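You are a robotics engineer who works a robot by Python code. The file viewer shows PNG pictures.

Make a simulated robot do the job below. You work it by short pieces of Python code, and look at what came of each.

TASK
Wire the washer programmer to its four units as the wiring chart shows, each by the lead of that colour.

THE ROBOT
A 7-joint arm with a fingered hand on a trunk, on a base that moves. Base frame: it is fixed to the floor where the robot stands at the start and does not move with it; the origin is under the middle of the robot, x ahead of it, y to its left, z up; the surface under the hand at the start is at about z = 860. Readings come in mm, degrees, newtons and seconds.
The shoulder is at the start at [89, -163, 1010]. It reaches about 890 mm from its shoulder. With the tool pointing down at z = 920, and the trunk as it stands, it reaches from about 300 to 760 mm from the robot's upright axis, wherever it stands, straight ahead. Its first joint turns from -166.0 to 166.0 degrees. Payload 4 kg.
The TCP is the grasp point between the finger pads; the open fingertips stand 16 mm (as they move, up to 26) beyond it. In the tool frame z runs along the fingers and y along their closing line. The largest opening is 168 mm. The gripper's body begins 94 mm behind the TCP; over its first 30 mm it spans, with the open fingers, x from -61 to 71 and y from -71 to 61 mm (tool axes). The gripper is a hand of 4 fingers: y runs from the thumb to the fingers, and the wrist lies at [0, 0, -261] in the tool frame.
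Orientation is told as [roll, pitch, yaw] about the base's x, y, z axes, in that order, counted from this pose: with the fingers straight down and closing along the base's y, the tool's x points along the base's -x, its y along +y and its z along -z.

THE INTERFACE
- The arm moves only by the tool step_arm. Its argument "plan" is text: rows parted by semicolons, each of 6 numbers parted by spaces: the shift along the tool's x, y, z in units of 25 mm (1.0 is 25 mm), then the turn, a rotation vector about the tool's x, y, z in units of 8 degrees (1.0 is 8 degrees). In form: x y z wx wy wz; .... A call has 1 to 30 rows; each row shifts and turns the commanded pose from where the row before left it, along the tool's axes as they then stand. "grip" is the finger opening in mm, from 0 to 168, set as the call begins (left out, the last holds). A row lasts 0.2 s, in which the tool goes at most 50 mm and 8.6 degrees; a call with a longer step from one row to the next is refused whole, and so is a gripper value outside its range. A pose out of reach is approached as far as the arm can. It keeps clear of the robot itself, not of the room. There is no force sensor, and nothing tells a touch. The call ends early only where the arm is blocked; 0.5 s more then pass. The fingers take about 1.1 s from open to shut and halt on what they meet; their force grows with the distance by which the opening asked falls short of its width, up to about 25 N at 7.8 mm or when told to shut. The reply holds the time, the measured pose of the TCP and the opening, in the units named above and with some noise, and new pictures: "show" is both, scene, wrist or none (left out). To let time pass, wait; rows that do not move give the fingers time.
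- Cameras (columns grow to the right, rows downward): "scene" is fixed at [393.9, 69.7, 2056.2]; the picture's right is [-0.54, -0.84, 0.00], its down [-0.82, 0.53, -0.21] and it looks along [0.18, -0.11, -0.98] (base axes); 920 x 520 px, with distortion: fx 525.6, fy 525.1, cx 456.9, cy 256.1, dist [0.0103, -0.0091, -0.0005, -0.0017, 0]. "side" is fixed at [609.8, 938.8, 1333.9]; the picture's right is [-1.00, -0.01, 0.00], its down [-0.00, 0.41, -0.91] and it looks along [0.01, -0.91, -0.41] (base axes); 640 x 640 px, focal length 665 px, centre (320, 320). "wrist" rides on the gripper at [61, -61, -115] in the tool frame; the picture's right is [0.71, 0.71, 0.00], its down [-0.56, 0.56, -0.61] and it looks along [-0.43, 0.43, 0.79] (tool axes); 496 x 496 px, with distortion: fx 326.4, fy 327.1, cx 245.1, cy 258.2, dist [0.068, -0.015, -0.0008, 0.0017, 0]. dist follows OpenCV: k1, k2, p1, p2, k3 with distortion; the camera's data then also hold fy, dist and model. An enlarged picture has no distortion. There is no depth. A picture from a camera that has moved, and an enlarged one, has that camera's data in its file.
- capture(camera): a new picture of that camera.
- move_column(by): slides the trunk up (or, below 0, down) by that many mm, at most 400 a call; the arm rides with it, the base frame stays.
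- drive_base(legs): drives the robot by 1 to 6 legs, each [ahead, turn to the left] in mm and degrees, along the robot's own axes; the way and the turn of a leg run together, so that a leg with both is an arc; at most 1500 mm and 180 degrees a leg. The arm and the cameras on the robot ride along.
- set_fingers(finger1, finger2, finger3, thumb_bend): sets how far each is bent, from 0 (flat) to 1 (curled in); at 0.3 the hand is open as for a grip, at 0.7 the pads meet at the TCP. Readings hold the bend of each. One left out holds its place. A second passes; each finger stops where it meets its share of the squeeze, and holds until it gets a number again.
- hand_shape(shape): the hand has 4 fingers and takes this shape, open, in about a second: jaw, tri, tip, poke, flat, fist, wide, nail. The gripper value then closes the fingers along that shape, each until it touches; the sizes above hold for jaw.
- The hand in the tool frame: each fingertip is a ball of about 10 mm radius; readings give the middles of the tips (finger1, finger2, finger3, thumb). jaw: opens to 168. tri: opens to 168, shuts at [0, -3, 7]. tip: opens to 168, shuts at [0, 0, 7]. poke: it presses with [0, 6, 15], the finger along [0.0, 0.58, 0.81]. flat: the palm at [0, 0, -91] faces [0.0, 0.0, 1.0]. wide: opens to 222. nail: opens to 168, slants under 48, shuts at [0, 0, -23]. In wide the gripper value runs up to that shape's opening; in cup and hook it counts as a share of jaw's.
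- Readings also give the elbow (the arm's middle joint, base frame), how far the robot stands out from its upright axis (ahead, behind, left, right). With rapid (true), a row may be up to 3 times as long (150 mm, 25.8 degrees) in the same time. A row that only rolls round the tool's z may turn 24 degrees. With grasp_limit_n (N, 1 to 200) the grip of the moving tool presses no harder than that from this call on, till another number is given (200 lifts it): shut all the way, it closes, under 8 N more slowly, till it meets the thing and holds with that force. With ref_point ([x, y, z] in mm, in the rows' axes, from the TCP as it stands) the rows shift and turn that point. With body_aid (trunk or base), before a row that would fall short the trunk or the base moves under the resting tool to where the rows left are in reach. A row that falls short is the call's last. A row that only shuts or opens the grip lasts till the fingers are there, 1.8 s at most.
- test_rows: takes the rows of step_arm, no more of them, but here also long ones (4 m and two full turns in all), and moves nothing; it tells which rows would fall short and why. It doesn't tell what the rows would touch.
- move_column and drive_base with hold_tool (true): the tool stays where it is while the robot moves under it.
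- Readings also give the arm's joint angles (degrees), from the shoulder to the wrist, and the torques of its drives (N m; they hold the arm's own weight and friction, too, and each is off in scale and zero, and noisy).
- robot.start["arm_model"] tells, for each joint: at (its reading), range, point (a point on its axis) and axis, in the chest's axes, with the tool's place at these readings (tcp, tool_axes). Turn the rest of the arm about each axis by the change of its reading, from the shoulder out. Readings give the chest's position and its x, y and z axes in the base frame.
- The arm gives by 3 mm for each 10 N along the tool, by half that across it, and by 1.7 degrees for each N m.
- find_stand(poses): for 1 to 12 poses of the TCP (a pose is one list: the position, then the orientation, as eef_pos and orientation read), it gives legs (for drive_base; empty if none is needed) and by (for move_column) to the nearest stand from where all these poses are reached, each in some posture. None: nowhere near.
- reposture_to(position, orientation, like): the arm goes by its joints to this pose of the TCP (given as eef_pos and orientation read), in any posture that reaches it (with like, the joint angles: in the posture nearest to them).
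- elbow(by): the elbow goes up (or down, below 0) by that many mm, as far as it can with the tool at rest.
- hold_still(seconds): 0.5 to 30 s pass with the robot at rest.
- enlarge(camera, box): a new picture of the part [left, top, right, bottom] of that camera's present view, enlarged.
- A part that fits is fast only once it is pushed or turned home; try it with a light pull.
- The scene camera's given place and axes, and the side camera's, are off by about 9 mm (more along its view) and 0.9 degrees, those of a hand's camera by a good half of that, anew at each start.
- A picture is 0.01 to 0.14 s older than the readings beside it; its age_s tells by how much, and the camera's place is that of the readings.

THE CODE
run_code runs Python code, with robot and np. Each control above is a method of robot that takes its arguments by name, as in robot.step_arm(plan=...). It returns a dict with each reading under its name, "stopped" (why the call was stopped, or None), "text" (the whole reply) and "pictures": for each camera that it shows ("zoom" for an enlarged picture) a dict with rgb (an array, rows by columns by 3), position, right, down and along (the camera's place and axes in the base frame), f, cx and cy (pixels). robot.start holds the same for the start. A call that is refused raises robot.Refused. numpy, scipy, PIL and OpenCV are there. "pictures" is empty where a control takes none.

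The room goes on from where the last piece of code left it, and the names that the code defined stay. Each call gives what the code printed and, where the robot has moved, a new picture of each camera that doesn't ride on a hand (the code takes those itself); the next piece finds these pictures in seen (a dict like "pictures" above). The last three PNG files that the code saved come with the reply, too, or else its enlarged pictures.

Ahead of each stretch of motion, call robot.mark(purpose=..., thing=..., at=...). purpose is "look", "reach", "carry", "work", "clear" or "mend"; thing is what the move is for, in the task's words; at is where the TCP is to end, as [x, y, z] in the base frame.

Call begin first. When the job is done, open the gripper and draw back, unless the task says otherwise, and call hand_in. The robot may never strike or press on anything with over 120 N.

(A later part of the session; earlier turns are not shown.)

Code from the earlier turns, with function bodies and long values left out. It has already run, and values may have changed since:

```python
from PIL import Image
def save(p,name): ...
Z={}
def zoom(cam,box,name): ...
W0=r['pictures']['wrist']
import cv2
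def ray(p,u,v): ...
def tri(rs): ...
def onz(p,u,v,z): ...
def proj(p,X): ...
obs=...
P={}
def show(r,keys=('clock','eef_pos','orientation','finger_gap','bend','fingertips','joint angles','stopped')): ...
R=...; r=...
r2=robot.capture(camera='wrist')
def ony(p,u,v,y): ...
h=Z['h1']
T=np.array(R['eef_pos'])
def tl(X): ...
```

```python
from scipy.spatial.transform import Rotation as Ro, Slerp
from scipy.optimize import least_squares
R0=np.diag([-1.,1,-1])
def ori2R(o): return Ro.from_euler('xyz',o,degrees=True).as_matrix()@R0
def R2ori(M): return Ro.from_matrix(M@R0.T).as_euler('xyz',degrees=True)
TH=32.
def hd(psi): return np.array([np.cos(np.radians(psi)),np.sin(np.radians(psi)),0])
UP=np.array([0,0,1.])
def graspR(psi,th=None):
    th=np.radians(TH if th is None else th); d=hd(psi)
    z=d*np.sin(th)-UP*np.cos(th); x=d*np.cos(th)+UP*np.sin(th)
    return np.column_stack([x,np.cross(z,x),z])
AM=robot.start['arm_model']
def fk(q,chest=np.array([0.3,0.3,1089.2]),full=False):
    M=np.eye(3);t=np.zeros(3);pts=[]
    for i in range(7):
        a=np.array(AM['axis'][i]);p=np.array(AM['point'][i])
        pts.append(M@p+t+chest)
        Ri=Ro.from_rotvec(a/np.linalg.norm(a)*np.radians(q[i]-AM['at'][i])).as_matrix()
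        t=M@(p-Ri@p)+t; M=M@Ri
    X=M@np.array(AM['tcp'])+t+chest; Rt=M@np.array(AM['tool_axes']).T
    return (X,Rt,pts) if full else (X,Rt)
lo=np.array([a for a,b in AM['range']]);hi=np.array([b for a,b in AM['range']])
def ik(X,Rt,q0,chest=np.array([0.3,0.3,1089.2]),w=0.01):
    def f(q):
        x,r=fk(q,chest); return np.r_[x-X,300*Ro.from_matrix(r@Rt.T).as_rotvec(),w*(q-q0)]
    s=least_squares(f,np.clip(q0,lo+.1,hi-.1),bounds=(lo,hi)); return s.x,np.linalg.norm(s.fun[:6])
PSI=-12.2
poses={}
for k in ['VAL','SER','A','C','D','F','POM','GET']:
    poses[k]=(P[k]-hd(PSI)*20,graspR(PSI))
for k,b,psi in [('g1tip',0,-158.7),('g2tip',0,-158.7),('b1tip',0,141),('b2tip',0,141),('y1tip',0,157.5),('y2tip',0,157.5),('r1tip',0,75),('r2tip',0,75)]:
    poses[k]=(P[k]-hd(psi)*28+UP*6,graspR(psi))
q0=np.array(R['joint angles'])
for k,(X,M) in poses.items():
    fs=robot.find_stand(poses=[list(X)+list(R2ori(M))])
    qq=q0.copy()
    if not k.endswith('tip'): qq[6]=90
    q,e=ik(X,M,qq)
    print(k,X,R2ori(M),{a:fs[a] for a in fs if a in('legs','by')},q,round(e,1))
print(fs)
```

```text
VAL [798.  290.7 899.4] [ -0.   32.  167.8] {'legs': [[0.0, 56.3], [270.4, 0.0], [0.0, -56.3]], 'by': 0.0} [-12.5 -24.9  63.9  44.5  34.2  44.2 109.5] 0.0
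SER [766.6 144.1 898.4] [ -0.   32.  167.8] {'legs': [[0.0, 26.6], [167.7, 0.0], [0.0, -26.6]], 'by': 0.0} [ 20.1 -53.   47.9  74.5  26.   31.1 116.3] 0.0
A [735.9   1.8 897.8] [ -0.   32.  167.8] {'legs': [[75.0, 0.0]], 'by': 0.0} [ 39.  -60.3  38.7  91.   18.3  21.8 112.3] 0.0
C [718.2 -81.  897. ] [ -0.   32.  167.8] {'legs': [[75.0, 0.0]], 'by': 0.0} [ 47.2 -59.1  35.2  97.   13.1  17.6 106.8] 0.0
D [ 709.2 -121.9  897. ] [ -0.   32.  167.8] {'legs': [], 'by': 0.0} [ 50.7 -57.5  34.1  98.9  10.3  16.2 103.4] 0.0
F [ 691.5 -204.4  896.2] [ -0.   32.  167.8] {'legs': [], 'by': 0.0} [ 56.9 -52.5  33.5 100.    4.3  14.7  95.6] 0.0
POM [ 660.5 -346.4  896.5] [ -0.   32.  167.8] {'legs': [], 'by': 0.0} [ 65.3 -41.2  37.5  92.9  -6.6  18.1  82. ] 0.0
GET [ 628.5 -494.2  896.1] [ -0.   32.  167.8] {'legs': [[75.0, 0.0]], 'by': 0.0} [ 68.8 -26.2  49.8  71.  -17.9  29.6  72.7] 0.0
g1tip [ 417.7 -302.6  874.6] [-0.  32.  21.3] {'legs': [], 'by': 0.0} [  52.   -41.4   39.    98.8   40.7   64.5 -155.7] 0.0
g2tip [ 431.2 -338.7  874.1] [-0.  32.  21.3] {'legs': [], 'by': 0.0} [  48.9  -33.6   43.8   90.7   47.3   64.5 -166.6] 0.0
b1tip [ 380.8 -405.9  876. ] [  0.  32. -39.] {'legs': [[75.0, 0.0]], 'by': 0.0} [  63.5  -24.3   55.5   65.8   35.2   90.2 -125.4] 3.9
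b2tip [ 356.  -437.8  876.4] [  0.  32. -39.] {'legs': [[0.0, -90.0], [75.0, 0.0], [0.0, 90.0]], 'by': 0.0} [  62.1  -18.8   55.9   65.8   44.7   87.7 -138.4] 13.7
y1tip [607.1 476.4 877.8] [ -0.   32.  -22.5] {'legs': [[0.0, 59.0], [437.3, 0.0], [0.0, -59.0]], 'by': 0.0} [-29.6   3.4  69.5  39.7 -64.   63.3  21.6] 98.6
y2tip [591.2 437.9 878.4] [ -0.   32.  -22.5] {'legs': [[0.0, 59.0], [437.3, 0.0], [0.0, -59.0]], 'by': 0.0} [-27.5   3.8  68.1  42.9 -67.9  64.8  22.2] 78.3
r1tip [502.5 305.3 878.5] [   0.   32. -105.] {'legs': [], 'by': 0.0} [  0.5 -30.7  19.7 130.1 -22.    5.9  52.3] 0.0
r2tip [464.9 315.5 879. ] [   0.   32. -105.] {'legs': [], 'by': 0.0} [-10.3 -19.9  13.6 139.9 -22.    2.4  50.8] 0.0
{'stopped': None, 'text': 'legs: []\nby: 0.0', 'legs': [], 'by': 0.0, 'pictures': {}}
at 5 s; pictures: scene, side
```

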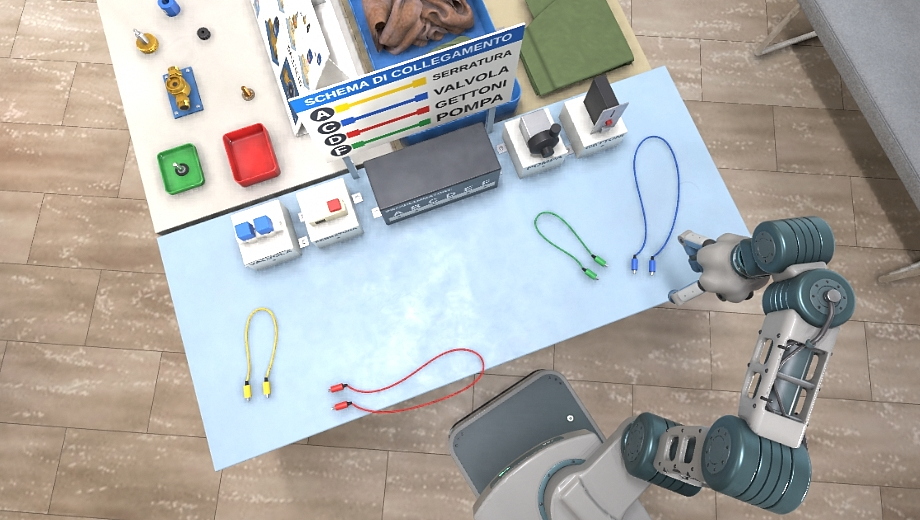

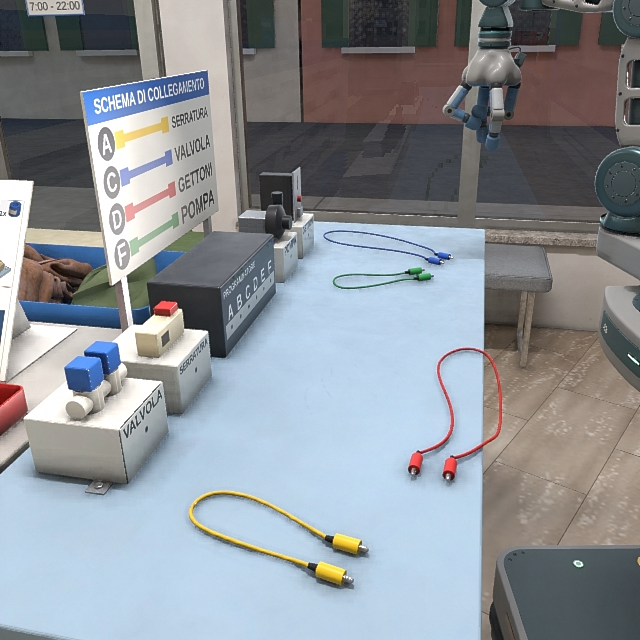

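```python
S0=robot.start['pictures']['scene']
for uv in [(216,470),(480,378),(660,312),(750,235),(667,66),(157,235)]:
    print(uv,onz(S0,*uv,860))
print('base corners',onz(S0,540,370,300),onz(S0,448,432,300))
print('chest front',onz(S0,585,432,860),onz(S0,500,480,860))
rng=np.random.default_rng(0)
def ikm(X,M,base=(0,0,0),dz=0,n=12,q7=None):
    Rb=Ro.from_euler('z',base[2],degrees=True).as_matrix()
    Xl=Rb.T@(X-np.array([base[0],base[1],dz])); Ml=Rb.T@M
    out=[]
    for i in range(n):
        q0=np.array([rng.uniform(-60,100),rng.uniform(-70,30),40,80,rng.uniform(-60,60),rng.uniform(10,100),rng.uniform(-170,170)])
        q,e=ik(Xl,Ml,q0,w=0.0003)
        if e<0.5: out.append((min(np.min(q-lo),np.min(hi-q)),q))
    out.sort(key=lambda a:-a[0]); return out
for k in ['g1tip','g2tip','b1tip','b2tip','y1tip','VAL','SER']:
    for b in [(0,0,0),(100,0,0)]:
        o=ikm(*poses[k],base=b,n=8); print(k,b,len(o),o[0] if o else None)
zoom('wrist',[250,100,450,300],'w1')
zoom('side',[440,200,640,400],'w2')
zoom('side',[440,440,640,640],'w3')
```

```text
(216, 470) [492.2 615.4 860. ]
(480, 378) [349.8  36.9 860. ]
(660, 312) [ 252.3 -388.5  860. ]
(750, 235) [ 283.4 -676.3  860. ]
(667, 66) [ 739.5 -779.1  860. ]
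(157, 235) [1029.4  495.3  860. ]
base corners [ 245.1 -157.5  300. ] [243.3 198.8 300. ]
chest front [131.3 -93.2 860. ] [149.2 116.2 860. ]
g1tip (0, 0, 0) 8 (np.float64(14.863611200822987), array([  42.9,  -29. ,   36.8,  102.9,   39.8,   61.5, -157.1]))
g1tip (100, 0, 0) 8 (np.float64(27.189680116933175), array([  69.5,  -59.5,   28.2,  117.7,   31.5,   58.3, -144.8]))
g2tip (0, 0, 0) 8 (np.float64(5.435881430547397), array([  48.5,  -33.1,   43.7,   90.9,   47.2,   64.4, -166.6]))
g2tip (100, 0, 0) 8 (np.float64(15.443803073264974), array([  52.7,  -32.4,   28.2,  118.6,   35.5,   52.7, -156.6]))
b1tip (0, 0, 0) 2 (np.float64(16.90709815977243), array([ 62.3, -10.2,  62.3,  54.7, -58.3,  98.1, -43.1]))
b1tip (100, 0, 0) 7 (np.float64(37.809204527913195), array([  65.3,  -16.4,   41.2,   92.2,   24.2,   77.2, -122. ]))
b2tip (0, 0, 0) 1 (np.float64(12.00019127544499), array([ 49.3,  12. ,  65.6,  48.6, -63.5, 103. , -46.3]))
b2tip (100, 0, 0) 8 (np.float64(36.31370047269712), array([  69.5,  -18.5,   45.1,   85.8,   34.2,   78.7, -133.9]))
y1tip (0, 0, 0) 0 None
y1tip (100, 0, 0) 0 None
VAL (0, 0, 0) 6 (np.float64(48.15079283926474), array([-19.8, -15. ,  60.8,  50.2,  31.1,  41.5, 110.5]))
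VAL (100, 0, 0) 7 (np.float64(48.15130865312952), array([-26.8, -12.3,  38.9,  90.9,  27.4,  26.1, 123.8]))
SER (0, 0, 0) 7 (np.float64(58.69446047967321), array([-34.8,  22.3,  40. ,  88.3,  13.8,  21.6, 106.1]))
SER (100, 0, 0) 8 (np.float64(45.10198135656843), array([ 45.7, -89.9,  45.3,  79.8,  31.3,  31.7, 124.3]))
at 5 s; pictures: w1.png, w2.png, w3.png
```

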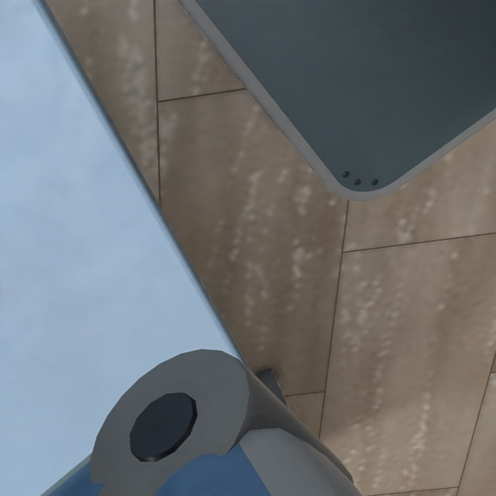

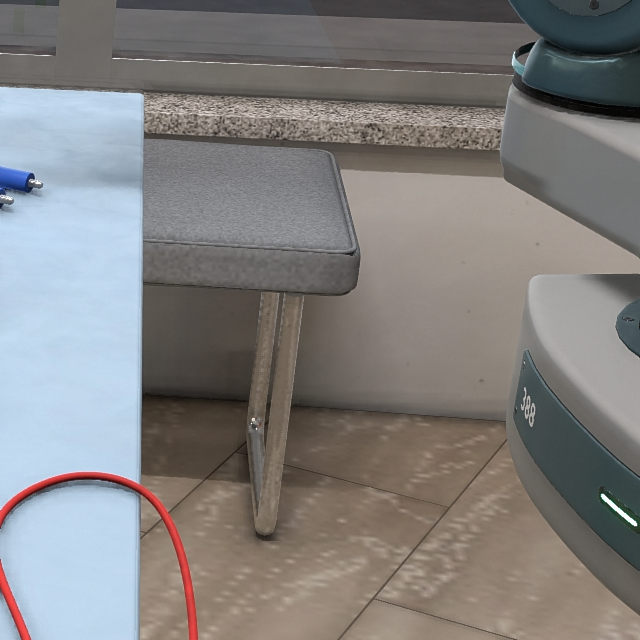

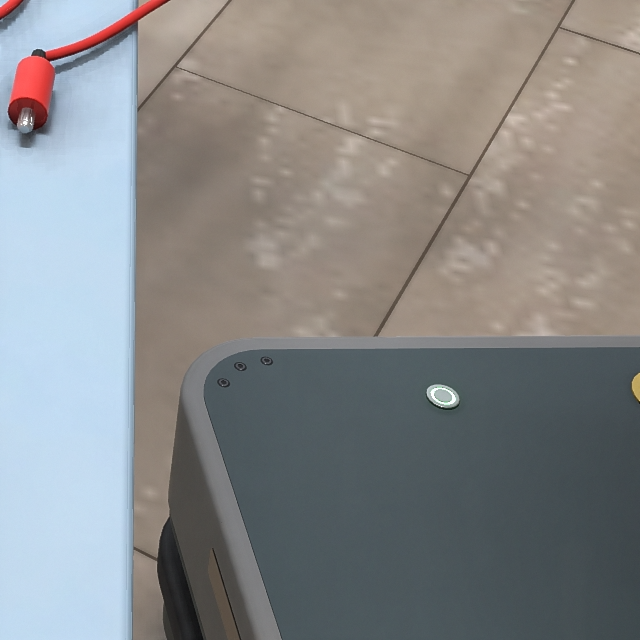

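```python
from scipy import ndimage as ndi
from scipy.spatial import ConvexHull
CAL={c:np.zeros(6) for c in('scene','side','wrist')}   # rotvec(rad), shift(mm) in the camera's own axes
def camM(p,cal=None):
    M=np.column_stack([p['right'],p['down'],p['along']]).astype(float)
    u,_,vt=np.linalg.svd(M); M=u@vt
    c=(CAL if cal is None else cal)[p['cam']]
    return M@Ro.from_rotvec(c[:3]).as_matrix(), np.array(p['position'],float)+M@c[3:]
def cp(p,cal=None):
    M,o=camM(p,cal); q=dict(p); q.update(right=M[:,0],down=M[:,1],along=M[:,2],position=o); return q
def projN(p,X,cal=None):
    M,o=camM(p,cal); d=(np.atleast_2d(X)-o)@M; x=d[:,0]/d[:,2]; y=d[:,1]/d[:,2]
    if p.get('dist') is not None:
        k1,k2,p1,p2,k3=p['dist']; r2=x*x+y*y; g=1+k1*r2+k2*r2*r2+k3*r2**3
        x,y=x*g+2*p1*x*y+p2*(r2+2*x*x), y*g+p1*(r2+2*y*y)+2*p2*x*y
    return np.column_stack([p['cx']+p['f']*x,p['cy']+p.get('fy',p['f'])*y])
def zoom(cam,box,name=None):
    r=robot.enlarge(camera=cam,box=[int(round(b)) for b in box]); p=r['pictures']['zoom']; p['cam']=cam
    if name: Z[name]=p; save(p,name+'.png')
    return p
def cap(cam,name=None):
    p=robot.capture(camera=cam)['pictures'][cam]; p['cam']=cam
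    if name: Z[name]=p; save(p,name+'.png')
    return p
for n,p in Z.items():
    if 'cam' not in p: p['cam']='scene' if abs(p['position'][2]-2056)<5 else 'side'
W0['cam']='wrist'
FULL={c:cap(c) for c in('scene','side')}
def zat(cam,X,half,name=None,full=None):
    f=full or (FULL[cam] if cam!='wrist' else cap('wrist'))
    u,v=projN(f,X)[0]; H,W=f['rgb'].shape[:2]; hx=half*W/H
    u=np.clip(u,hx,W-hx); v=np.clip(v,half,H-half)
    return zoom(cam,[u-hx,v-half,u+hx,v+half],name)
def colmask(p,col):
    a=p['rgb'].astype(float); r,g,b=a[...,0],a[...,1],a[...,2]; s=r+g+b+20
    return {'g':(g-np.maximum(r,b))/s>0.06,'b':((b-r)/s>0.25)&((b-g)/s>0.14),'r':(r-np.maximum(g,b))/s>0.10,'y':(np.minimum(r,g)-b)/s>0.08}[col]
def bodyhull(p,col,X):
    m=colmask(p,col); uv=projN(p,X)[0]
    M,o=camM(p); sc=p['f']/((X-o)@M[:,2])
    k=max(1,int(round(2.6*sc))); ker=cv2.getStructuringElement(cv2.MORPH_ELLIPSE,(2*k+1,2*k+1))
    op=cv2.morphologyEx(m.astype('uint8'),cv2.MORPH_OPEN,ker)
    lab,n=ndi.label(op); cs=np.array(ndi.center_of_mass(op,lab,range(1,n+1)))[:,::-1]
    i=np.argmin(np.linalg.norm(cs-uv,axis=1))+1
    k2=max(1,int(round(1.2*sc)))
    reg=ndi.binary_dilation(lab==i,iterations=k2)&m
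    pts=np.argwhere(reg)[:,::-1].astype(float); h=ConvexHull(pts); return pts[h.vertices]
def hullc(h):
    m=cv2.moments(h.astype('float32')); return np.array([m['m10'],m['m01']])/m['m00']
def blob(p,uv,rad,dark=True):
    g=ndi.gaussian_filter(p['rgb'].astype(float).mean(2),0.7); u,v=uv
    for it in range(3):
        yy,xx=np.mgrid[:g.shape[0],:g.shape[1]]; w=(xx-u)**2+(yy-v)**2<rad*rad
        bg=np.percentile(g[w],70); mn=g[w].min(); m=w&(g<(bg+mn)/2)
        lab,n=ndi.label(m); cs=np.array(ndi.center_of_mass(m,lab,range(1,n+1)))[:,::-1]; ar=ndi.sum(m,lab,range(1,n+1))
        d=np.linalg.norm(cs-[u,v],axis=1)+1e3*(ar<4); u,v=cs[np.argmin(d)]
    return np.array([u,v])
OBS=[]  # (picture, name, uv, sigma px)
for k in ['VAL','SER','A','B','C','D','E','F','POM','GET']:
    for n,u,v in obs[k]:
        uv=blob(Z[n],(u,v),9 if n[0]=='c' else 13); OBS.append((Z[n],k,uv,1.0)); print(k,n,uv-[u,v])
PL={'g1':(-158.7),'g2':-158.7,'b1':141,'b2':141,'y1':157.5,'y2':157.5,'r1':75,'r2':75}
for k,psi in PL.items():
    P[k]=P[k+'tip']-hd(psi)*23
    for n,_,_ in obs[k+'tip']:
        h=bodyhull(Z[n],k[0],P[k]); OBS.append((Z[n],k,hullc(h),1.5)); print(k,n,hullc(h),projN(Z[n],P[k]))
Image.fromarray(W0['rgb']).crop((130,80,260,250)).resize((780,1020),Image.BICUBIC).save('w1.png')
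Image.fromarray(W0['rgb']).crop((50,280,310,496)).resize((1040,864),Image.BICUBIC).save('w2.png')
for k in ['g1','g2','b1','b2','A','B','C','D','E','F','POM','SER','VAL']: print(k,projN(W0,P[k]))
```

```text
VAL c1 [-0.2 -0.7]
VAL s2 [-0.6 -0.2]
SER c1 [-0.1 -0.6]
SER s2 [-0.3 -0.3]
A c [-0.7 -0.2]
A s1 [-0.5  0.8]
B c [-0.7  0.2]
B s1 [-0.5  0.6]
C c [-0.9  0. ]
C s1 [-0.2 -0.1]
D c [-0.6 -0.1]
D s1 [-0.9 -0. ]
E c [-0.5 -0.1]
E s1 [ 0.1 -0.2]
F c [-0.7 -0.1]
F s1 [-0.9 -1.2]
POM c2 [ 0.1 -0.7]
POM s1 [-0.7  0.5]
GET c2 [-0.8 -0.4]
GET s1 [-0.4  0.8]
g1 c3 [310.  344.1] [[305.2 333.7]]
g1 s3 [319.2 346.9] [[357.3 367.8]]
g2 c3 [367.4 264.1] [[362.1 253.7]]
g2 s3 [319.2 346.9] [[299.8 329.4]]
b1 c3 [570.3 282.5] [[575.5 274.6]]
b1 s3 [412.  262.1] [[427.2 260. ]]
b2 c3 [687.2 294. ] [[683.8 284.2]]
b2 s3 [471.  232.2] [[486.5 228.2]]
y1 c4 [168.6 265.4] [[166.  255.6]]
y1 b [261.3 407.6] [[278.8 407.9]]
y2 c4 [286.2 244.4] [[282.6 234.6]]
y2 b [365.3 221.3] [[382.  212.7]]
r1 c4 [716.1 245.9] [[715.9 235. ]]
r1 s4 [198.1 271.5] [[215.2 273.2]]
r2 c4 [743.1 355.4] [[743.4 343.7]]
r2 s4 [417.6 305.6] [[435.5 307.3]]
g1 [[229.1 214.7]]
g2 [[201.7 203.5]]
b1 [[187.7 141.4]]
b2 [[178.5 102. ]]
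A [[221.  411.9]]
B [[208.7 402.6]]
C [[195.9 392.9]]
D [[182.4 382.7]]
E [[167.7 371.8]]
F [[151.9 359.8]]
POM [[ 86.2 312.2]]
SER [[257.5 439.7]]
VAL [[288.8 463.9]]
at 5 s; pictures: w1.png, w2.png
```

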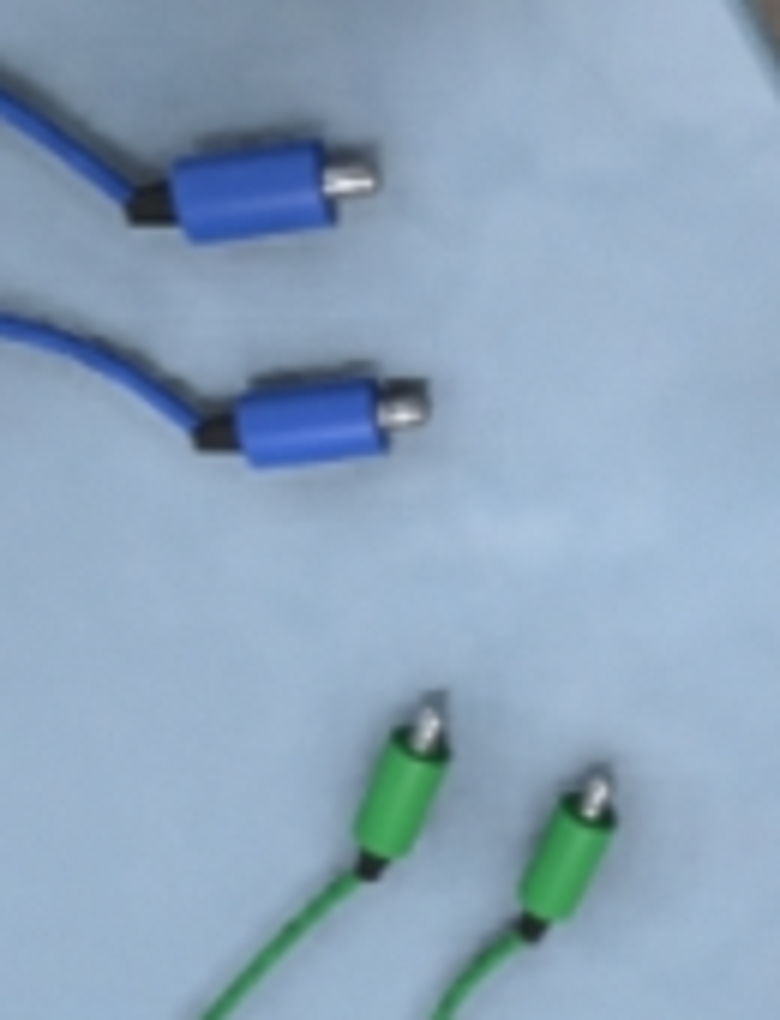

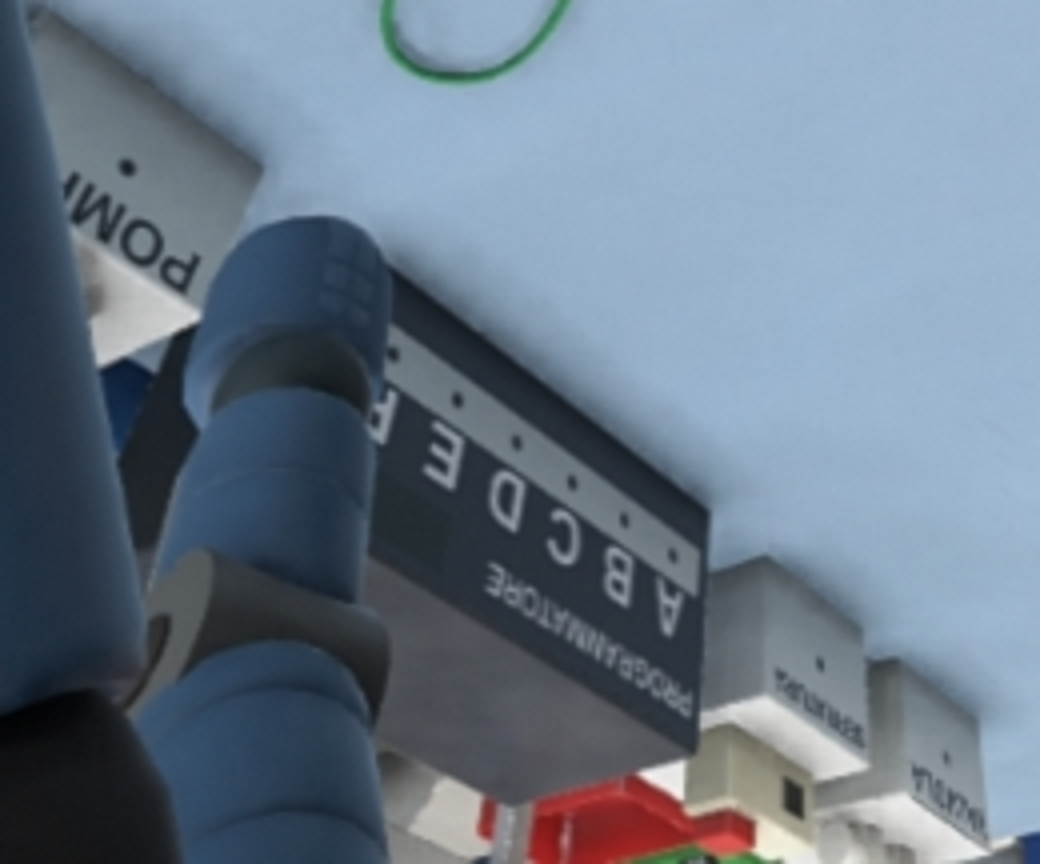

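```python
OBS=[o for o in OBS if not((o[1] in('g1','g2') and o[0] is Z['s3']) or (o[1]=='b1' and o[0] is Z['c3']))]
OBS+=[(Z['s3'],'g1',np.array([346,366.]),2.),(Z['s3'],'g2',np.array([289,328.]),2.),(Z['c3'],'b1',np.array([579.5,285.5]),2.)]
for k,(x,y) in dict(b2=(253,192),b1=(313,423),g2=(402,794),g1=(568,857)).items(): OBS.append((W0,k,np.array([130+(x+.5)/6-.5,80+(y+.5)/6-.5]),0.5))
for k,(x,y) in dict(POM=(127,167),F=(392,353),E=(458,400),D=(517,442),C=(573,483),B=(625,520),A=(672,555),SER=(821,663),VAL=(947,757)).items(): OBS.append((W0,k,np.array([50+(x+.5)/4-.5,280+(y+.5)/4-.5]),0.5))
hs=zoom('side',[415,10,565,160])
T0=np.array(robot.start['eef_pos']); M0=ori2R(robot.start['orientation']); ft=[T0+M0@np.array(t) for t in robot.start['fingertips']]
KN=[(hs,ft[2],(94,557),5),(hs,ft[1],(351,588),5),(hs,ft[0],(513,551),5),(hs,ft[3],(260,522),5),(Z['h2'],ft[2],(113,92),10),(Z['h2'],ft[1],(72,402),10),(Z['h2'],ft[0],(408,480),10)]
SOCK=['VAL','SER','A','B','C','D','E','F','POM','GET']
def BA(verbose=True):
    global ZP,ZS
    names=sorted(set(o[1] for o in OBS)); cams=['scene','side','wrist']
    x0=np.r_[np.concatenate([CAL[c]*[1000,1000,1000,1,1,1] for c in cams]),np.concatenate([P[n] for n in names]),868,897]
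    def un(x): return {c:x[6*i:6*i+6]*[.001,.001,.001,1,1,1] for i,c in enumerate(cams)},{n:x[18+3*i:21+3*i] for i,n in enumerate(names)}
    def f(x):
        cal,pt=un(x); r=[]
        for p,n,uv,s in OBS: r.append((projN(p,pt[n],cal)[0]-uv)/s)
        for p,X,uv,s in KN: r.append((projN(p,X,cal)[0]-uv)/s)
        for c in cams:
            k=0.55 if c=='wrist' else 1
            r.append(cal[c]/(k*np.array([.011,.011,.011,6,6,9])))
        for n in names:
            if n in SOCK: r.append([(pt[n][2]-x[-1])/0.2])
            elif n[0] in 'gbyr': r.append([(pt[n][2]-x[-2])/0.3])
        return np.concatenate(r)
    s=least_squares(f,x0,loss='soft_l1',f_scale=2.); cal,pt=un(s.x); CAL.update(cal); P.update(pt); ZP,ZS=s.x[-2:]
    C=np.linalg.inv(s.jac.T@s.jac); sd=np.sqrt(np.diag(C))
    if verbose:
        for c in cams: print(c,np.degrees(cal[c][:3]).round(2).tolist(),cal[c][3:])
        for i,n in enumerate(names): print(n,pt[n],sd[18+3*i:21+3*i])
        print('zplug',round(ZP,1),round(sd[-2],1),'zsock',round(ZS,1),'rms',np.sqrt(np.mean(f(s.x)**2)).round(2))
        for p,n,uv,sg in OBS:
            e=projN(p,pt[n])[0]-uv
            if np.linalg.norm(e)>2.5*sg: print('  out',p['cam'],n,e)
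BA()
```

```text
scene [0.54, -0.38, 0.0] [ 5.2 -1.   5.9]
side [0.29, -0.36, 1.04] [ 1.6  3.  -0.6]
wrist [0.04, -0.17, 0.09] [-0.  -5.9  2.8]
A [763.7  -6.3 901.8] [2.8 3.1 2.4]
B [754.7 -47.3 901.8] [2.7 3.  2.4]
C [745.7 -88.2 901.8] [2.7 3.  2.4]
D [ 736.8 -129.1  901.8] [2.6 2.9 2.4]
E [ 727.8 -170.   901.8] [2.5 2.9 2.4]
F [ 718.9 -211.1  901.8] [2.5 2.8 2.4]
GET [ 656.  -498.2  901.9] [2.2 3.2 2.4]
POM [ 687.9 -352.4  901.8] [2.3 2.9 2.4]
SER [794.6 135.  901.8] [3.1 3.5 2.4]
VAL [826.5 281.2 901.8] [3.5 4.1 2.4]
b1 [ 386.3 -404.9  868.3] [1.6 2.6 2. ]
b2 [ 361.8 -437.   868.2] [1.6 2.7 2. ]
g1 [ 421.8 -306.7  868.4] [1.6 2.5 2. ]
g2 [ 435.2 -342.6  868.4] [1.6 2.5 2. ]
r1 [512.6 306.5 868.7] [2.8 3.7 2. ]
r2 [475.  317.  868.6] [2.8 3.7 2. ]
y1 [611.5 474.7 868.3] [3.4 4.6 2.1]
y2 [595.4 436.7 868. ] [3.3 4.4 2.1]
zplug 868.4 2.0 zsock 901.8 rms 0.47
at 5 s; pictures: 055_zoom.png
```

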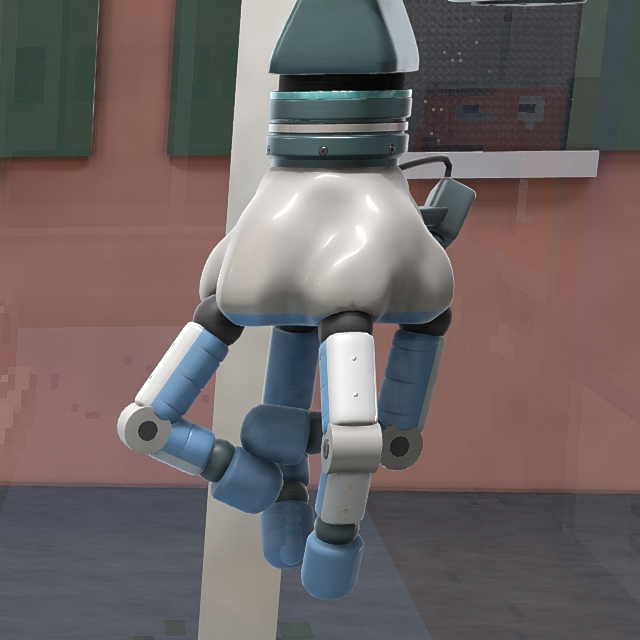

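```python
KN+=[(W0,ft[1],(367,352),2.5),(W0,ft[2],(124,351),2.5)]
BA(False)
CMD={}
def sync(r): CMD['X']=np.array(r['eef_pos'],float); CMD['M']=ori2R(r['orientation'])
def rows_for(ps,X=None,M=None):
    X=CMD['X'].copy() if X is None else X; M=CMD['M'].copy() if M is None else M; rows=[]
    for Xn,Mn in ps:
        d=np.round(M.T@(Xn-X)/25,4); w=np.round(np.degrees(Ro.from_matrix(M.T@Mn).as_rotvec())/8,4)
        rows.append(' '.join('%.4f'%v for v in np.r_[d,w])); X=X+M@d*25; M=M@Ro.from_rotvec(np.radians(w*8)).as_matrix()
    return rows,X,M
def psith(M):
    y=M[:,1]; psi=np.degrees(np.arctan2(y[0],-y[1])); d=hd(psi)
    return psi,np.degrees(np.arctan2(M[:,2]@d,-M[2,2]))
def bez(pts,t):
    pts=[np.array(p,float) for p in pts]
    while len(pts)>1: pts=[(1-t)*a+t*b for a,b in zip(pts,pts[1:])]
    return pts[0]
def path(ctrl,dpsi=0.,th=None,vmax=40,wmax=8.2,rot=(0,1),Mend=None,nmin=2,X0=None,M0=None,thmid=0):
    X0=CMD['X'] if X0 is None else X0; M0=CMD['M'] if M0 is None else M0
    p0,t0=psith(M0); th=t0 if th is None else th
    E0=Ro.from_matrix(graspR(p0,t0).T@M0).as_rotvec()
    E1=np.zeros(3) if Mend is None else Ro.from_matrix(graspR(p0+dpsi,th).T@Mend).as_rotvec()
    ts=np.linspace(0,1,401); ps=[]
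    for t in ts:
        s=np.clip((t-rot[0])/(rot[1]-rot[0]),0,1)
        ps.append((bez([X0]+list(ctrl),t),graspR(p0+dpsi*s,t0+(th-t0)*s+thmid*np.sin(np.pi*s)**2)@Ro.from_rotvec(E0*(1-s)+E1*s).as_matrix()))
    c=np.r_[0,np.cumsum([max(np.linalg.norm(b[0]-a[0])/vmax,np.degrees(Ro.from_matrix(a[1].T@b[1]).magnitude())/wmax,1e-9) for a,b in zip(ps,ps[1:])])]
    n=max(nmin,int(np.ceil(c[-1]+1.0))); wts=np.ones(n)
    if n>=3: wts[0]=wts[-1]=0.5
    cs=np.cumsum(wts)/wts.sum()*c[-1]; out=[]
    for v in cs:
        t=np.interp(v,c,ts); s=np.clip((t-rot[0])/(rot[1]-rot[0]),0,1)
        out.append((bez([X0]+list(ctrl),t),graspR(p0+dpsi*s,t0+(th-t0)*s+thmid*np.sin(np.pi*s)**2)@Ro.from_rotvec(E0*(1-s)+E1*s).as_matrix()))
    return out
def check(ps):
    if len(ps)>30: ps=[ps[i] for i in np.unique(np.round(np.linspace(0,len(ps)-1,30)).astype(int))]
    t=robot.test_rows(plan='; '.join(rows_for(ps)[0])); return t['text']
def run(ps,**kw):
    global R
    for i in range(0,len(ps),30):
        rows,X,M=rows_for(ps[i:i+30]); R=robot.step_arm(plan='; '.join(rows),**kw); CMD['X'],CMD['M']=X,M
        e=np.array(R['eef_pos'])-X; a=np.degrees(Ro.from_matrix(ori2R(R['orientation'])@M.T).as_rotvec())
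        print('t',R['clock'],'pos',R['eef_pos'],'err',e.round(2).tolist(),a.round(2).tolist(),'q',R['joint angles'],'stopped',R['stopped'])
        if R['stopped']: print(R['text']); sync(R); return False
    return True
def wrap(a): return (a+180)%360-180
ZT=5.6; BACK=4.5; LIFT=3.4
def grasp_tcp(c,psi,up=0.):
    M=graspR(psi); return c-hd(psi)*BACK+UP*(LIFT+up)-M[:,2]*ZT
psi=-158.7; Xh=grasp_tcp(P['g1'],psi,60)
robot.mark(purpose='reach',thing='green lead, first plug',at=[float(v) for v in grasp_tcp(P['g1'],psi)])
R=robot.drive_base(legs=[[100,0]]); show(R,('eef_pos','orientation','robot x, y, heading','stopped','fingertips')); sync(R)
ps=path([Xh+UP*70,Xh],dpsi=wrap(psi-psith(CMD['M'])[0]),th=TH); print(len(ps),check(ps))
```

```text
eef_pos [404.2, -385.6, 1127.6]
orientation [0.1, -0.1, 0.1]
robot x, y, heading [100.0, 1.2, 0.0]
stopped None
fingertips [[-23.0, 0.5, -52.0], [0.0, 50.8, 6.4], [-21.4, 0.8, -25.8], [0.2, -26.2, 5.6]]
7 every row is in reach
fingertips at the last pose, as now bent (base frame): [[471.0, -286.0, 968.0], [405.0, -257.0, 930.0], [457.0, -292.0, 947.0], [434.0, -329.0, 931.0]]
at 7 s; pictures: scene, side
```

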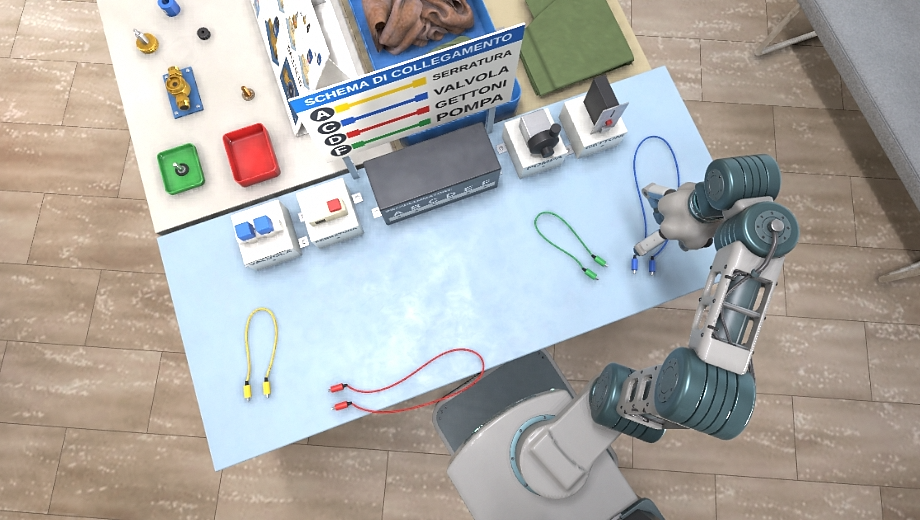

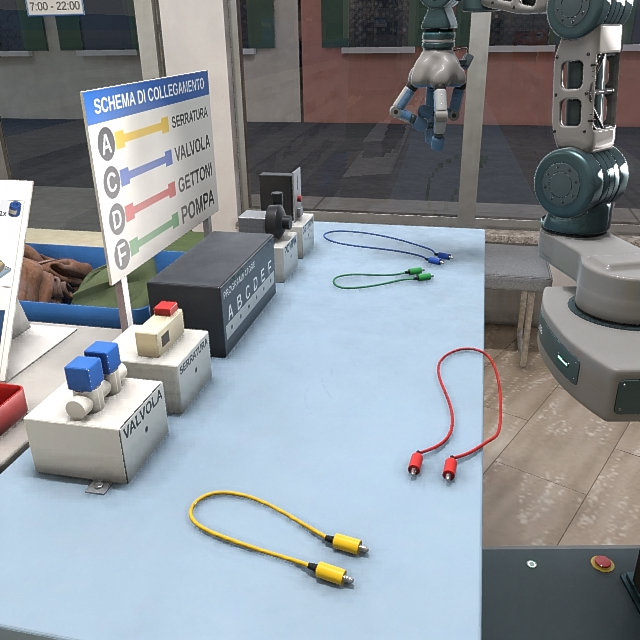

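```python
W1=cap('wrist','W1')
run(ps)
R=robot.set_fingers(finger2=0.645,thumb_bend=0.645); show(R)
W2=cap('wrist','W2')
zat('wrist',P['g1'],70,'wz',W2)
```

```text
t 9.0 pos [426.6, -304.4, 937.1] err [-1.34, -0.71, 1.02] [-0.27, 0.22, -0.29] q [117.3, -96.4, 59.1, 48.5, -71.1, 112.3, -57.5] stopped None
clock 10.2
eef_pos [426.9, -304.4, 937.2]
orientation [-0.2, 32.2, 20.9]
finger_gap 52.0
bend [1.0, 0.62, 0.73, 0.64]
fingertips [[-23.0, 0.5, -52.0], [-0.4, 26.5, 7.8], [-21.4, 0.8, -25.8], [0.2, -21.5, 6.1]]
joint angles [117.4, -96.4, 59.0, 48.4, -71.2, 112.3, -57.5]
stopped None
at 10 s; pictures: scene, side, W1.png, W2.png, wz.png
```

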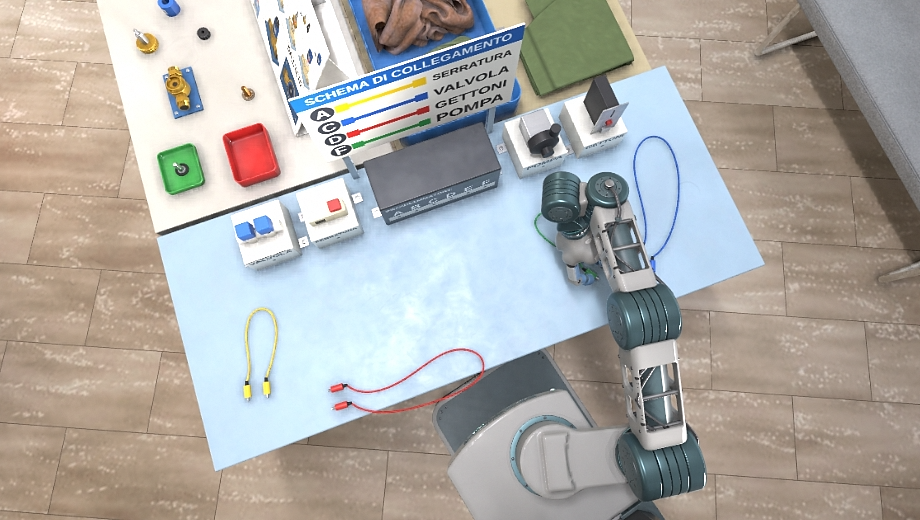

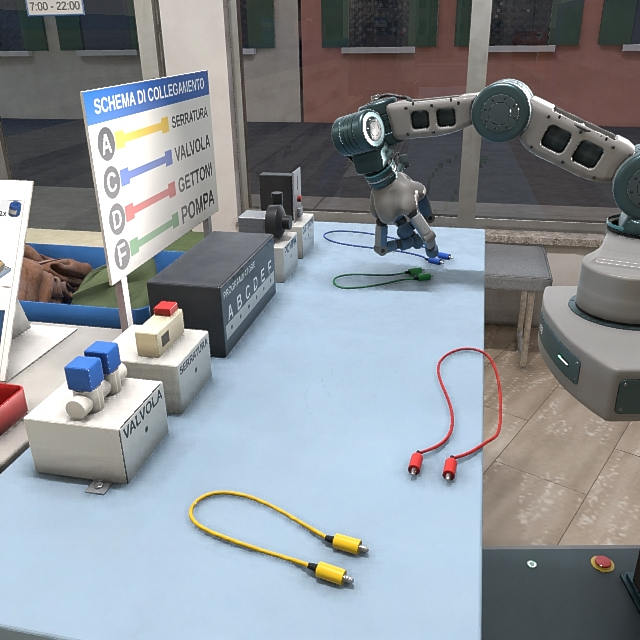

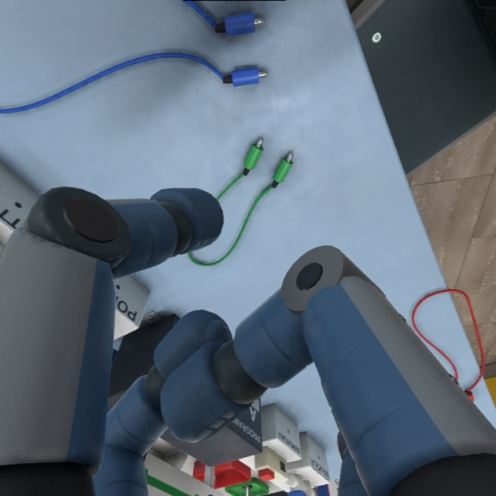

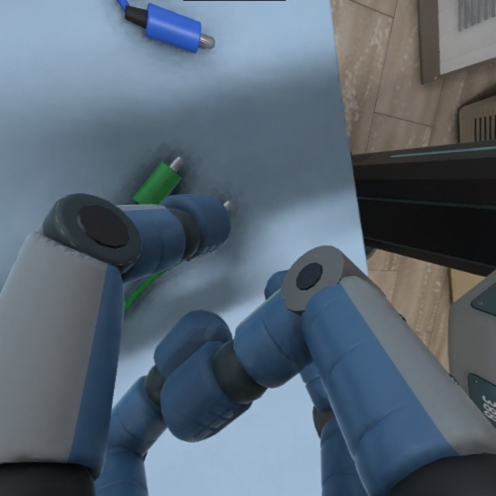

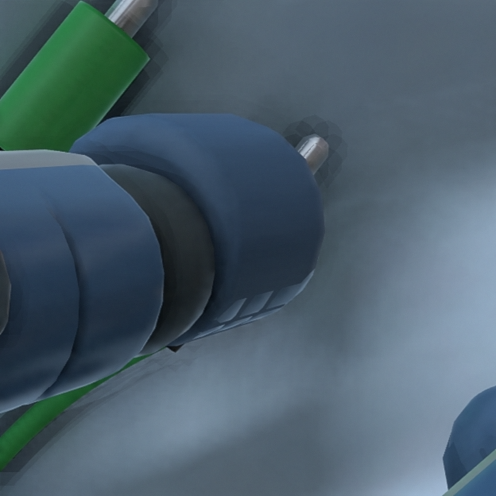

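```python
for k in ['g1','g2','b1','b2']:
    print(k,projN(W1,P[k]),hullc(bodyhull(W1,k[0],P[k])))
wb=zat('wrist',P['b1'],45,'wb',W2); print(projN(wb,P['b1']),hullc(bodyhull(wb,'b',P['b1'])))
RP,LB,LPIN,RPIN,LBOOT=7.3,26.,10.,3.,9.
def frame(d):
    a=np.cross(d,UP); a/=np.linalg.norm(a); return a,np.cross(a,d)
def circ(c,d,r,n=48):
    a,b=frame(d); t=np.linspace(0,2*np.pi,n,endpoint=False); return c+r*(np.outer(np.cos(t),a)+np.outer(np.sin(t),b))
def plugcurves(c,d):
    a,b=frame(d); f=c+d*LB/2
    return [circ(f,d,RP),circ(c-d*LB/2,d,RP),circ(f+d*(LPIN-RPIN),d,RPIN),np.array([c-d*(LB/2+LBOOT),f+d*LPIN])]
def draw(p,curves,name,pts=(),sc=2,col=(255,0,255)):
    im=cv2.resize(np.ascontiguousarray(p['rgb']).astype('uint8'),None,fx=sc,fy=sc,interpolation=cv2.INTER_CUBIC)
    for c in curves:
        uv=(projN(p,c)+.5)*sc-.5; cv2.polylines(im,[np.round(uv*16).astype(np.int32)],len(c)>2,col,1,cv2.LINE_AA,4)
    for X in pts:
        u,v=(projN(p,X)[0]+.5)*sc-.5; cv2.drawMarker(im,(int(round(u)),int(round(v))),(255,255,0),cv2.MARKER_CROSS,14,1)
    Image.fromarray(im).save(name+'.png')
wg=zoom('wrist',[120,140,250,270],'wg')
draw(wg,plugcurves(P['g1'],hd(-158.7))+plugcurves(P['g2'],hd(-158.7)),'wg')
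draw(wb,plugcurves(P['b1'],hd(141)),'wb')
zat('side',P['g1']+UP*40,50,'sz')
```

```text
g1 [[283.3 169.7]] [281.8 170.6]
g2 [[253.8 156.4]] [252.5 157.1]
b1 [[245.6  76.7]] [242.8  75.4]
b2 [[239.8  24.9]] [239.1  24.3]
[[247.7 163.1]] [250.3 193.6]
at 10 s; pictures: wg.png, wb.png, sz.png
```

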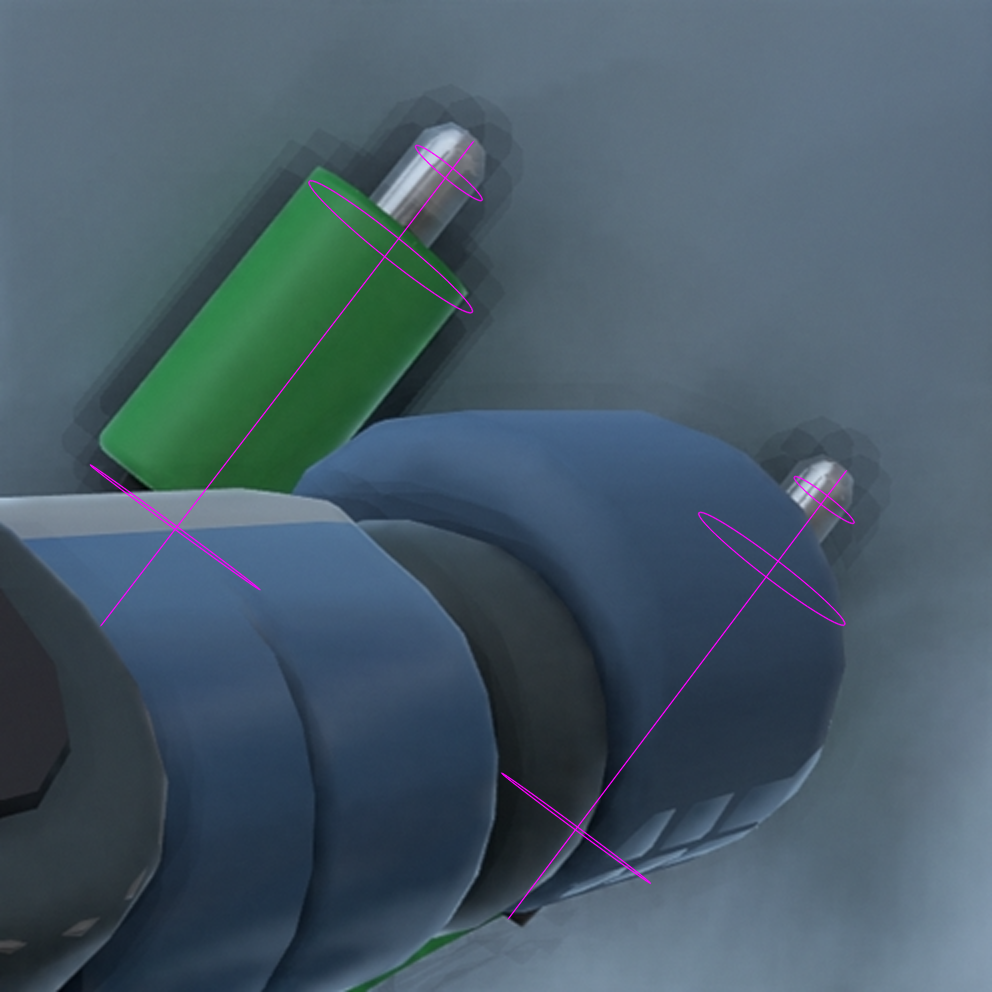

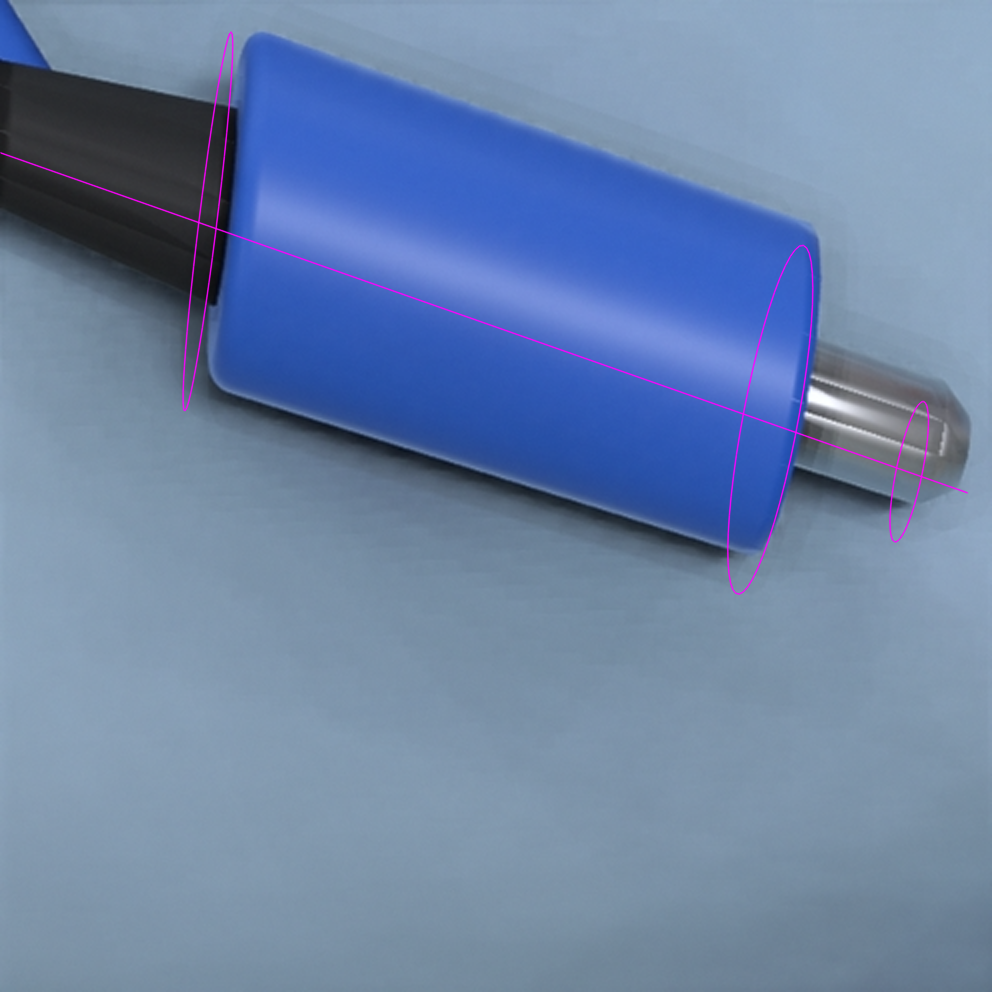

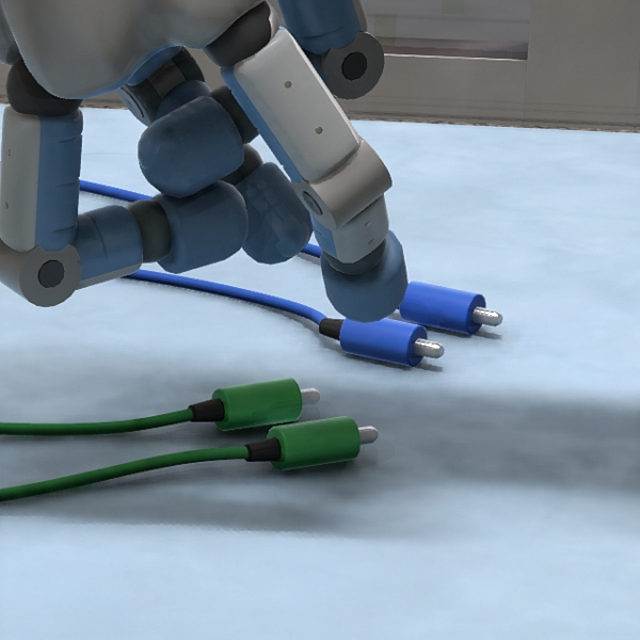

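```python
def colsig(p,col):
    a=ndi.gaussian_filter(p['rgb'].astype(float),(0.7,0.7,0)); r,g,b=a[...,0],a[...,1],a[...,2]; s=r+g+b+20
    return {'g':(g-np.maximum(r,b))/s,'b':(b-g)/s,'r':(r-np.maximum(g,b))/s,'y':(np.minimum(r,g)-b)/s}[col]
THR={'g':0.07,'b':0.16,'r':0.12,'y':0.10}
def sil(p,c,d,rp=None,lb=None,cal=None):
    rp=rp or RP; lb=lb or LB; e=0.5
    X=np.vstack([circ(c+d*s*lb/2,d,rp-e,72) for s in(1,-1)]+[circ(c+d*s*(lb/2-e),d,rp,72) for s in(1,-1)])
    uv=projN(p,X,cal); return uv
def edges(p,col,c,d,rng_mm=2.0,n=90):
    uv=sil(p,c,d); h=uv[ConvexHull(uv).vertices]; h=np.vstack([h,h[:1]]); L=np.r_[0,np.cumsum(np.linalg.norm(np.diff(h,axis=0),axis=1))]
    M,o=camM(p); sc=p['f']/((c-o)@M[:,2]); S=colsig(p,col); out=[]; cen=h[:-1].mean(0)
    for s in np.linspace(0,L[-1],n,endpoint=False):
        i=np.searchsorted(L,s,side='right')-1; t=(h[i+1]-h[i])/(L[i+1]-L[i]); q=h[i]+t*(s-L[i]); nr=np.array([t[1],-t[0]]); nr*=np.sign(nr@(q-cen))
        w=max(3,rng_mm*sc); ss=np.arange(-w-2,w+2.01,0.25); xy=q+np.outer(ss,nr)
        if xy.min()<0 or xy[:,0].max()>S.shape[1]-1 or xy[:,1].max()>S.shape[0]-1: continue
        v=ndi.map_coordinates(S,xy[:,::-1].T,order=1); vi=v[:8].mean(); vo=v[-8:].mean()
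        if vi<THR[col] or vi-vo<0.06 or vo>THR[col]: continue
        k=np.where(v>(vi+vo)/2)[0].max()
        if k>=len(v)-1: continue
        out.append(q+nr*ss[k])
    return np.array(out).reshape(-1,2),sc
def sdist(uv,E):
    eq=ConvexHull(uv).equations; return (E@eq[:,:2].T+eq[:,2]).max(1)
def fitflat(p,col,c,psi,z=None,size=False,name=None):
    c=c.copy(); c[2]=ZP if z is None else z; x=np.r_[c[:2],psi,RP,LB]
    for rg in(3.,1.5,1.0):
        E,sc=edges(p,col,np.r_[x[:2],c[2]],hd(x[2]),rg)
        def f(x): return np.r_[sdist(sil(p,np.r_[x[:2],c[2]],hd(x[2]),x[3],x[4]),E)/sc,(x[3]-RP)*(0.01 if size else 100),(x[4]-LB)*(0.01 if size else 100),(x[:2]-c[:2])*0.02,(x[2]-psi)*0.005]
        s=least_squares(f,x,loss='cauchy',f_scale=0.2,diff_step=None,x_scale=[1,1,3,1,1]); x=s.x
    cc=np.r_[x[:2],c[2]]
    if name: draw(p,plugcurves(cc,hd(x[2])),name)
    return cc,x[2],x[3:],len(E),float(np.median(np.abs(s.fun[:len(E)])))
RP,LB=7.0,25.3
np.set_printoptions(precision=2)
for k,p in [('b1',wb),('g2',wg),('y1',Z['b']),('y2',Z['b']),('r1',Z['s4']),('r2',Z['s4']),('y1',Z['c4']),('r1',Z['c4']),('g1',Z['c3']),('g2',Z['c3']),('b1',Z['c3']),('b2',Z['c3'])]:
    print(k,p['cam'],P[k],fitflat(p,k[0],P[k],PL[k],size=True))
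```

```text
b1 wrist [ 385.61 -404.21  867.89] (array([ 384.22, -404.66,  867.93]), np.float64(142.1297328240389), array([ 6.74, 25.45]), 89, 0.019497276149993387)
g2 wrist [ 434.4  -342.1   867.94] (array([ 433.66, -343.46,  867.93]), np.float64(-159.95614391991325), array([ 6.7 , 25.71]), 73, 0.033550205621487784)
y1 side [609.98 473.98 867.86] (array([609.88, 473.38, 867.93]), np.float64(154.60234565270508), array([ 6.82, 25.88]), 80, 0.01987560517701214)
y2 side [594.   436.04 867.58] (array([593.87, 435.56, 867.93]), np.float64(157.59580840342247), array([ 6.8 , 25.99]), 79, 0.032522924802672805)
r1 side [511.29 305.84 868.24] (array([512.01, 307.15, 867.93]), np.float64(74.3998771286393), array([ 6.61, 26.88]), 78, 0.07677311061382763)
r2 side [473.7  316.31 868.22] (array([474.39, 317.56, 867.93]), np.float64(74.09401707979376), array([ 6.61, 26.93]), 78, 0.054531277003888046)
y1 scene [609.98 473.98 867.86] (array([609.68, 473.8 , 867.93]), np.float64(157.9173208051959), array([ 6.84, 26.24]), 90, 0.04386881638091697)
r1 scene [511.29 305.84 868.24] (array([511.52, 306.5 , 867.93]), np.float64(74.30678156790817), array([ 6.66, 25.15]), 90, 0.019305102076894124)
g1 scene [ 420.99 -306.41  867.93] (array([ 421.13, -306.56,  867.93]), np.float64(-159.45837593279177), array([ 6.65, 25.51]), 90, 0.03767705541702473)
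g2 scene [ 434.4  -342.1   867.94] (array([ 434.48, -342.34,  867.93]), np.float64(-159.75775176608687), array([ 6.62, 25.53]), 90, 0.011140732726406977)
b1 scene [ 385.61 -404.21  867.89] (array([ 385.81, -404.51,  867.93]), np.float64(142.2088765885748), array([ 6.73, 24.78]), 90, 0.018560197264510345)
b2 scene [ 361.2  -436.07  867.78] (array([ 361.29, -436.2 ,  867.93]), np.float64(142.0694306956798), array([ 6.76, 24.49]), 90, 0.04253222598976222)
at 10 s; pictures: none, as the robot has not moved
```

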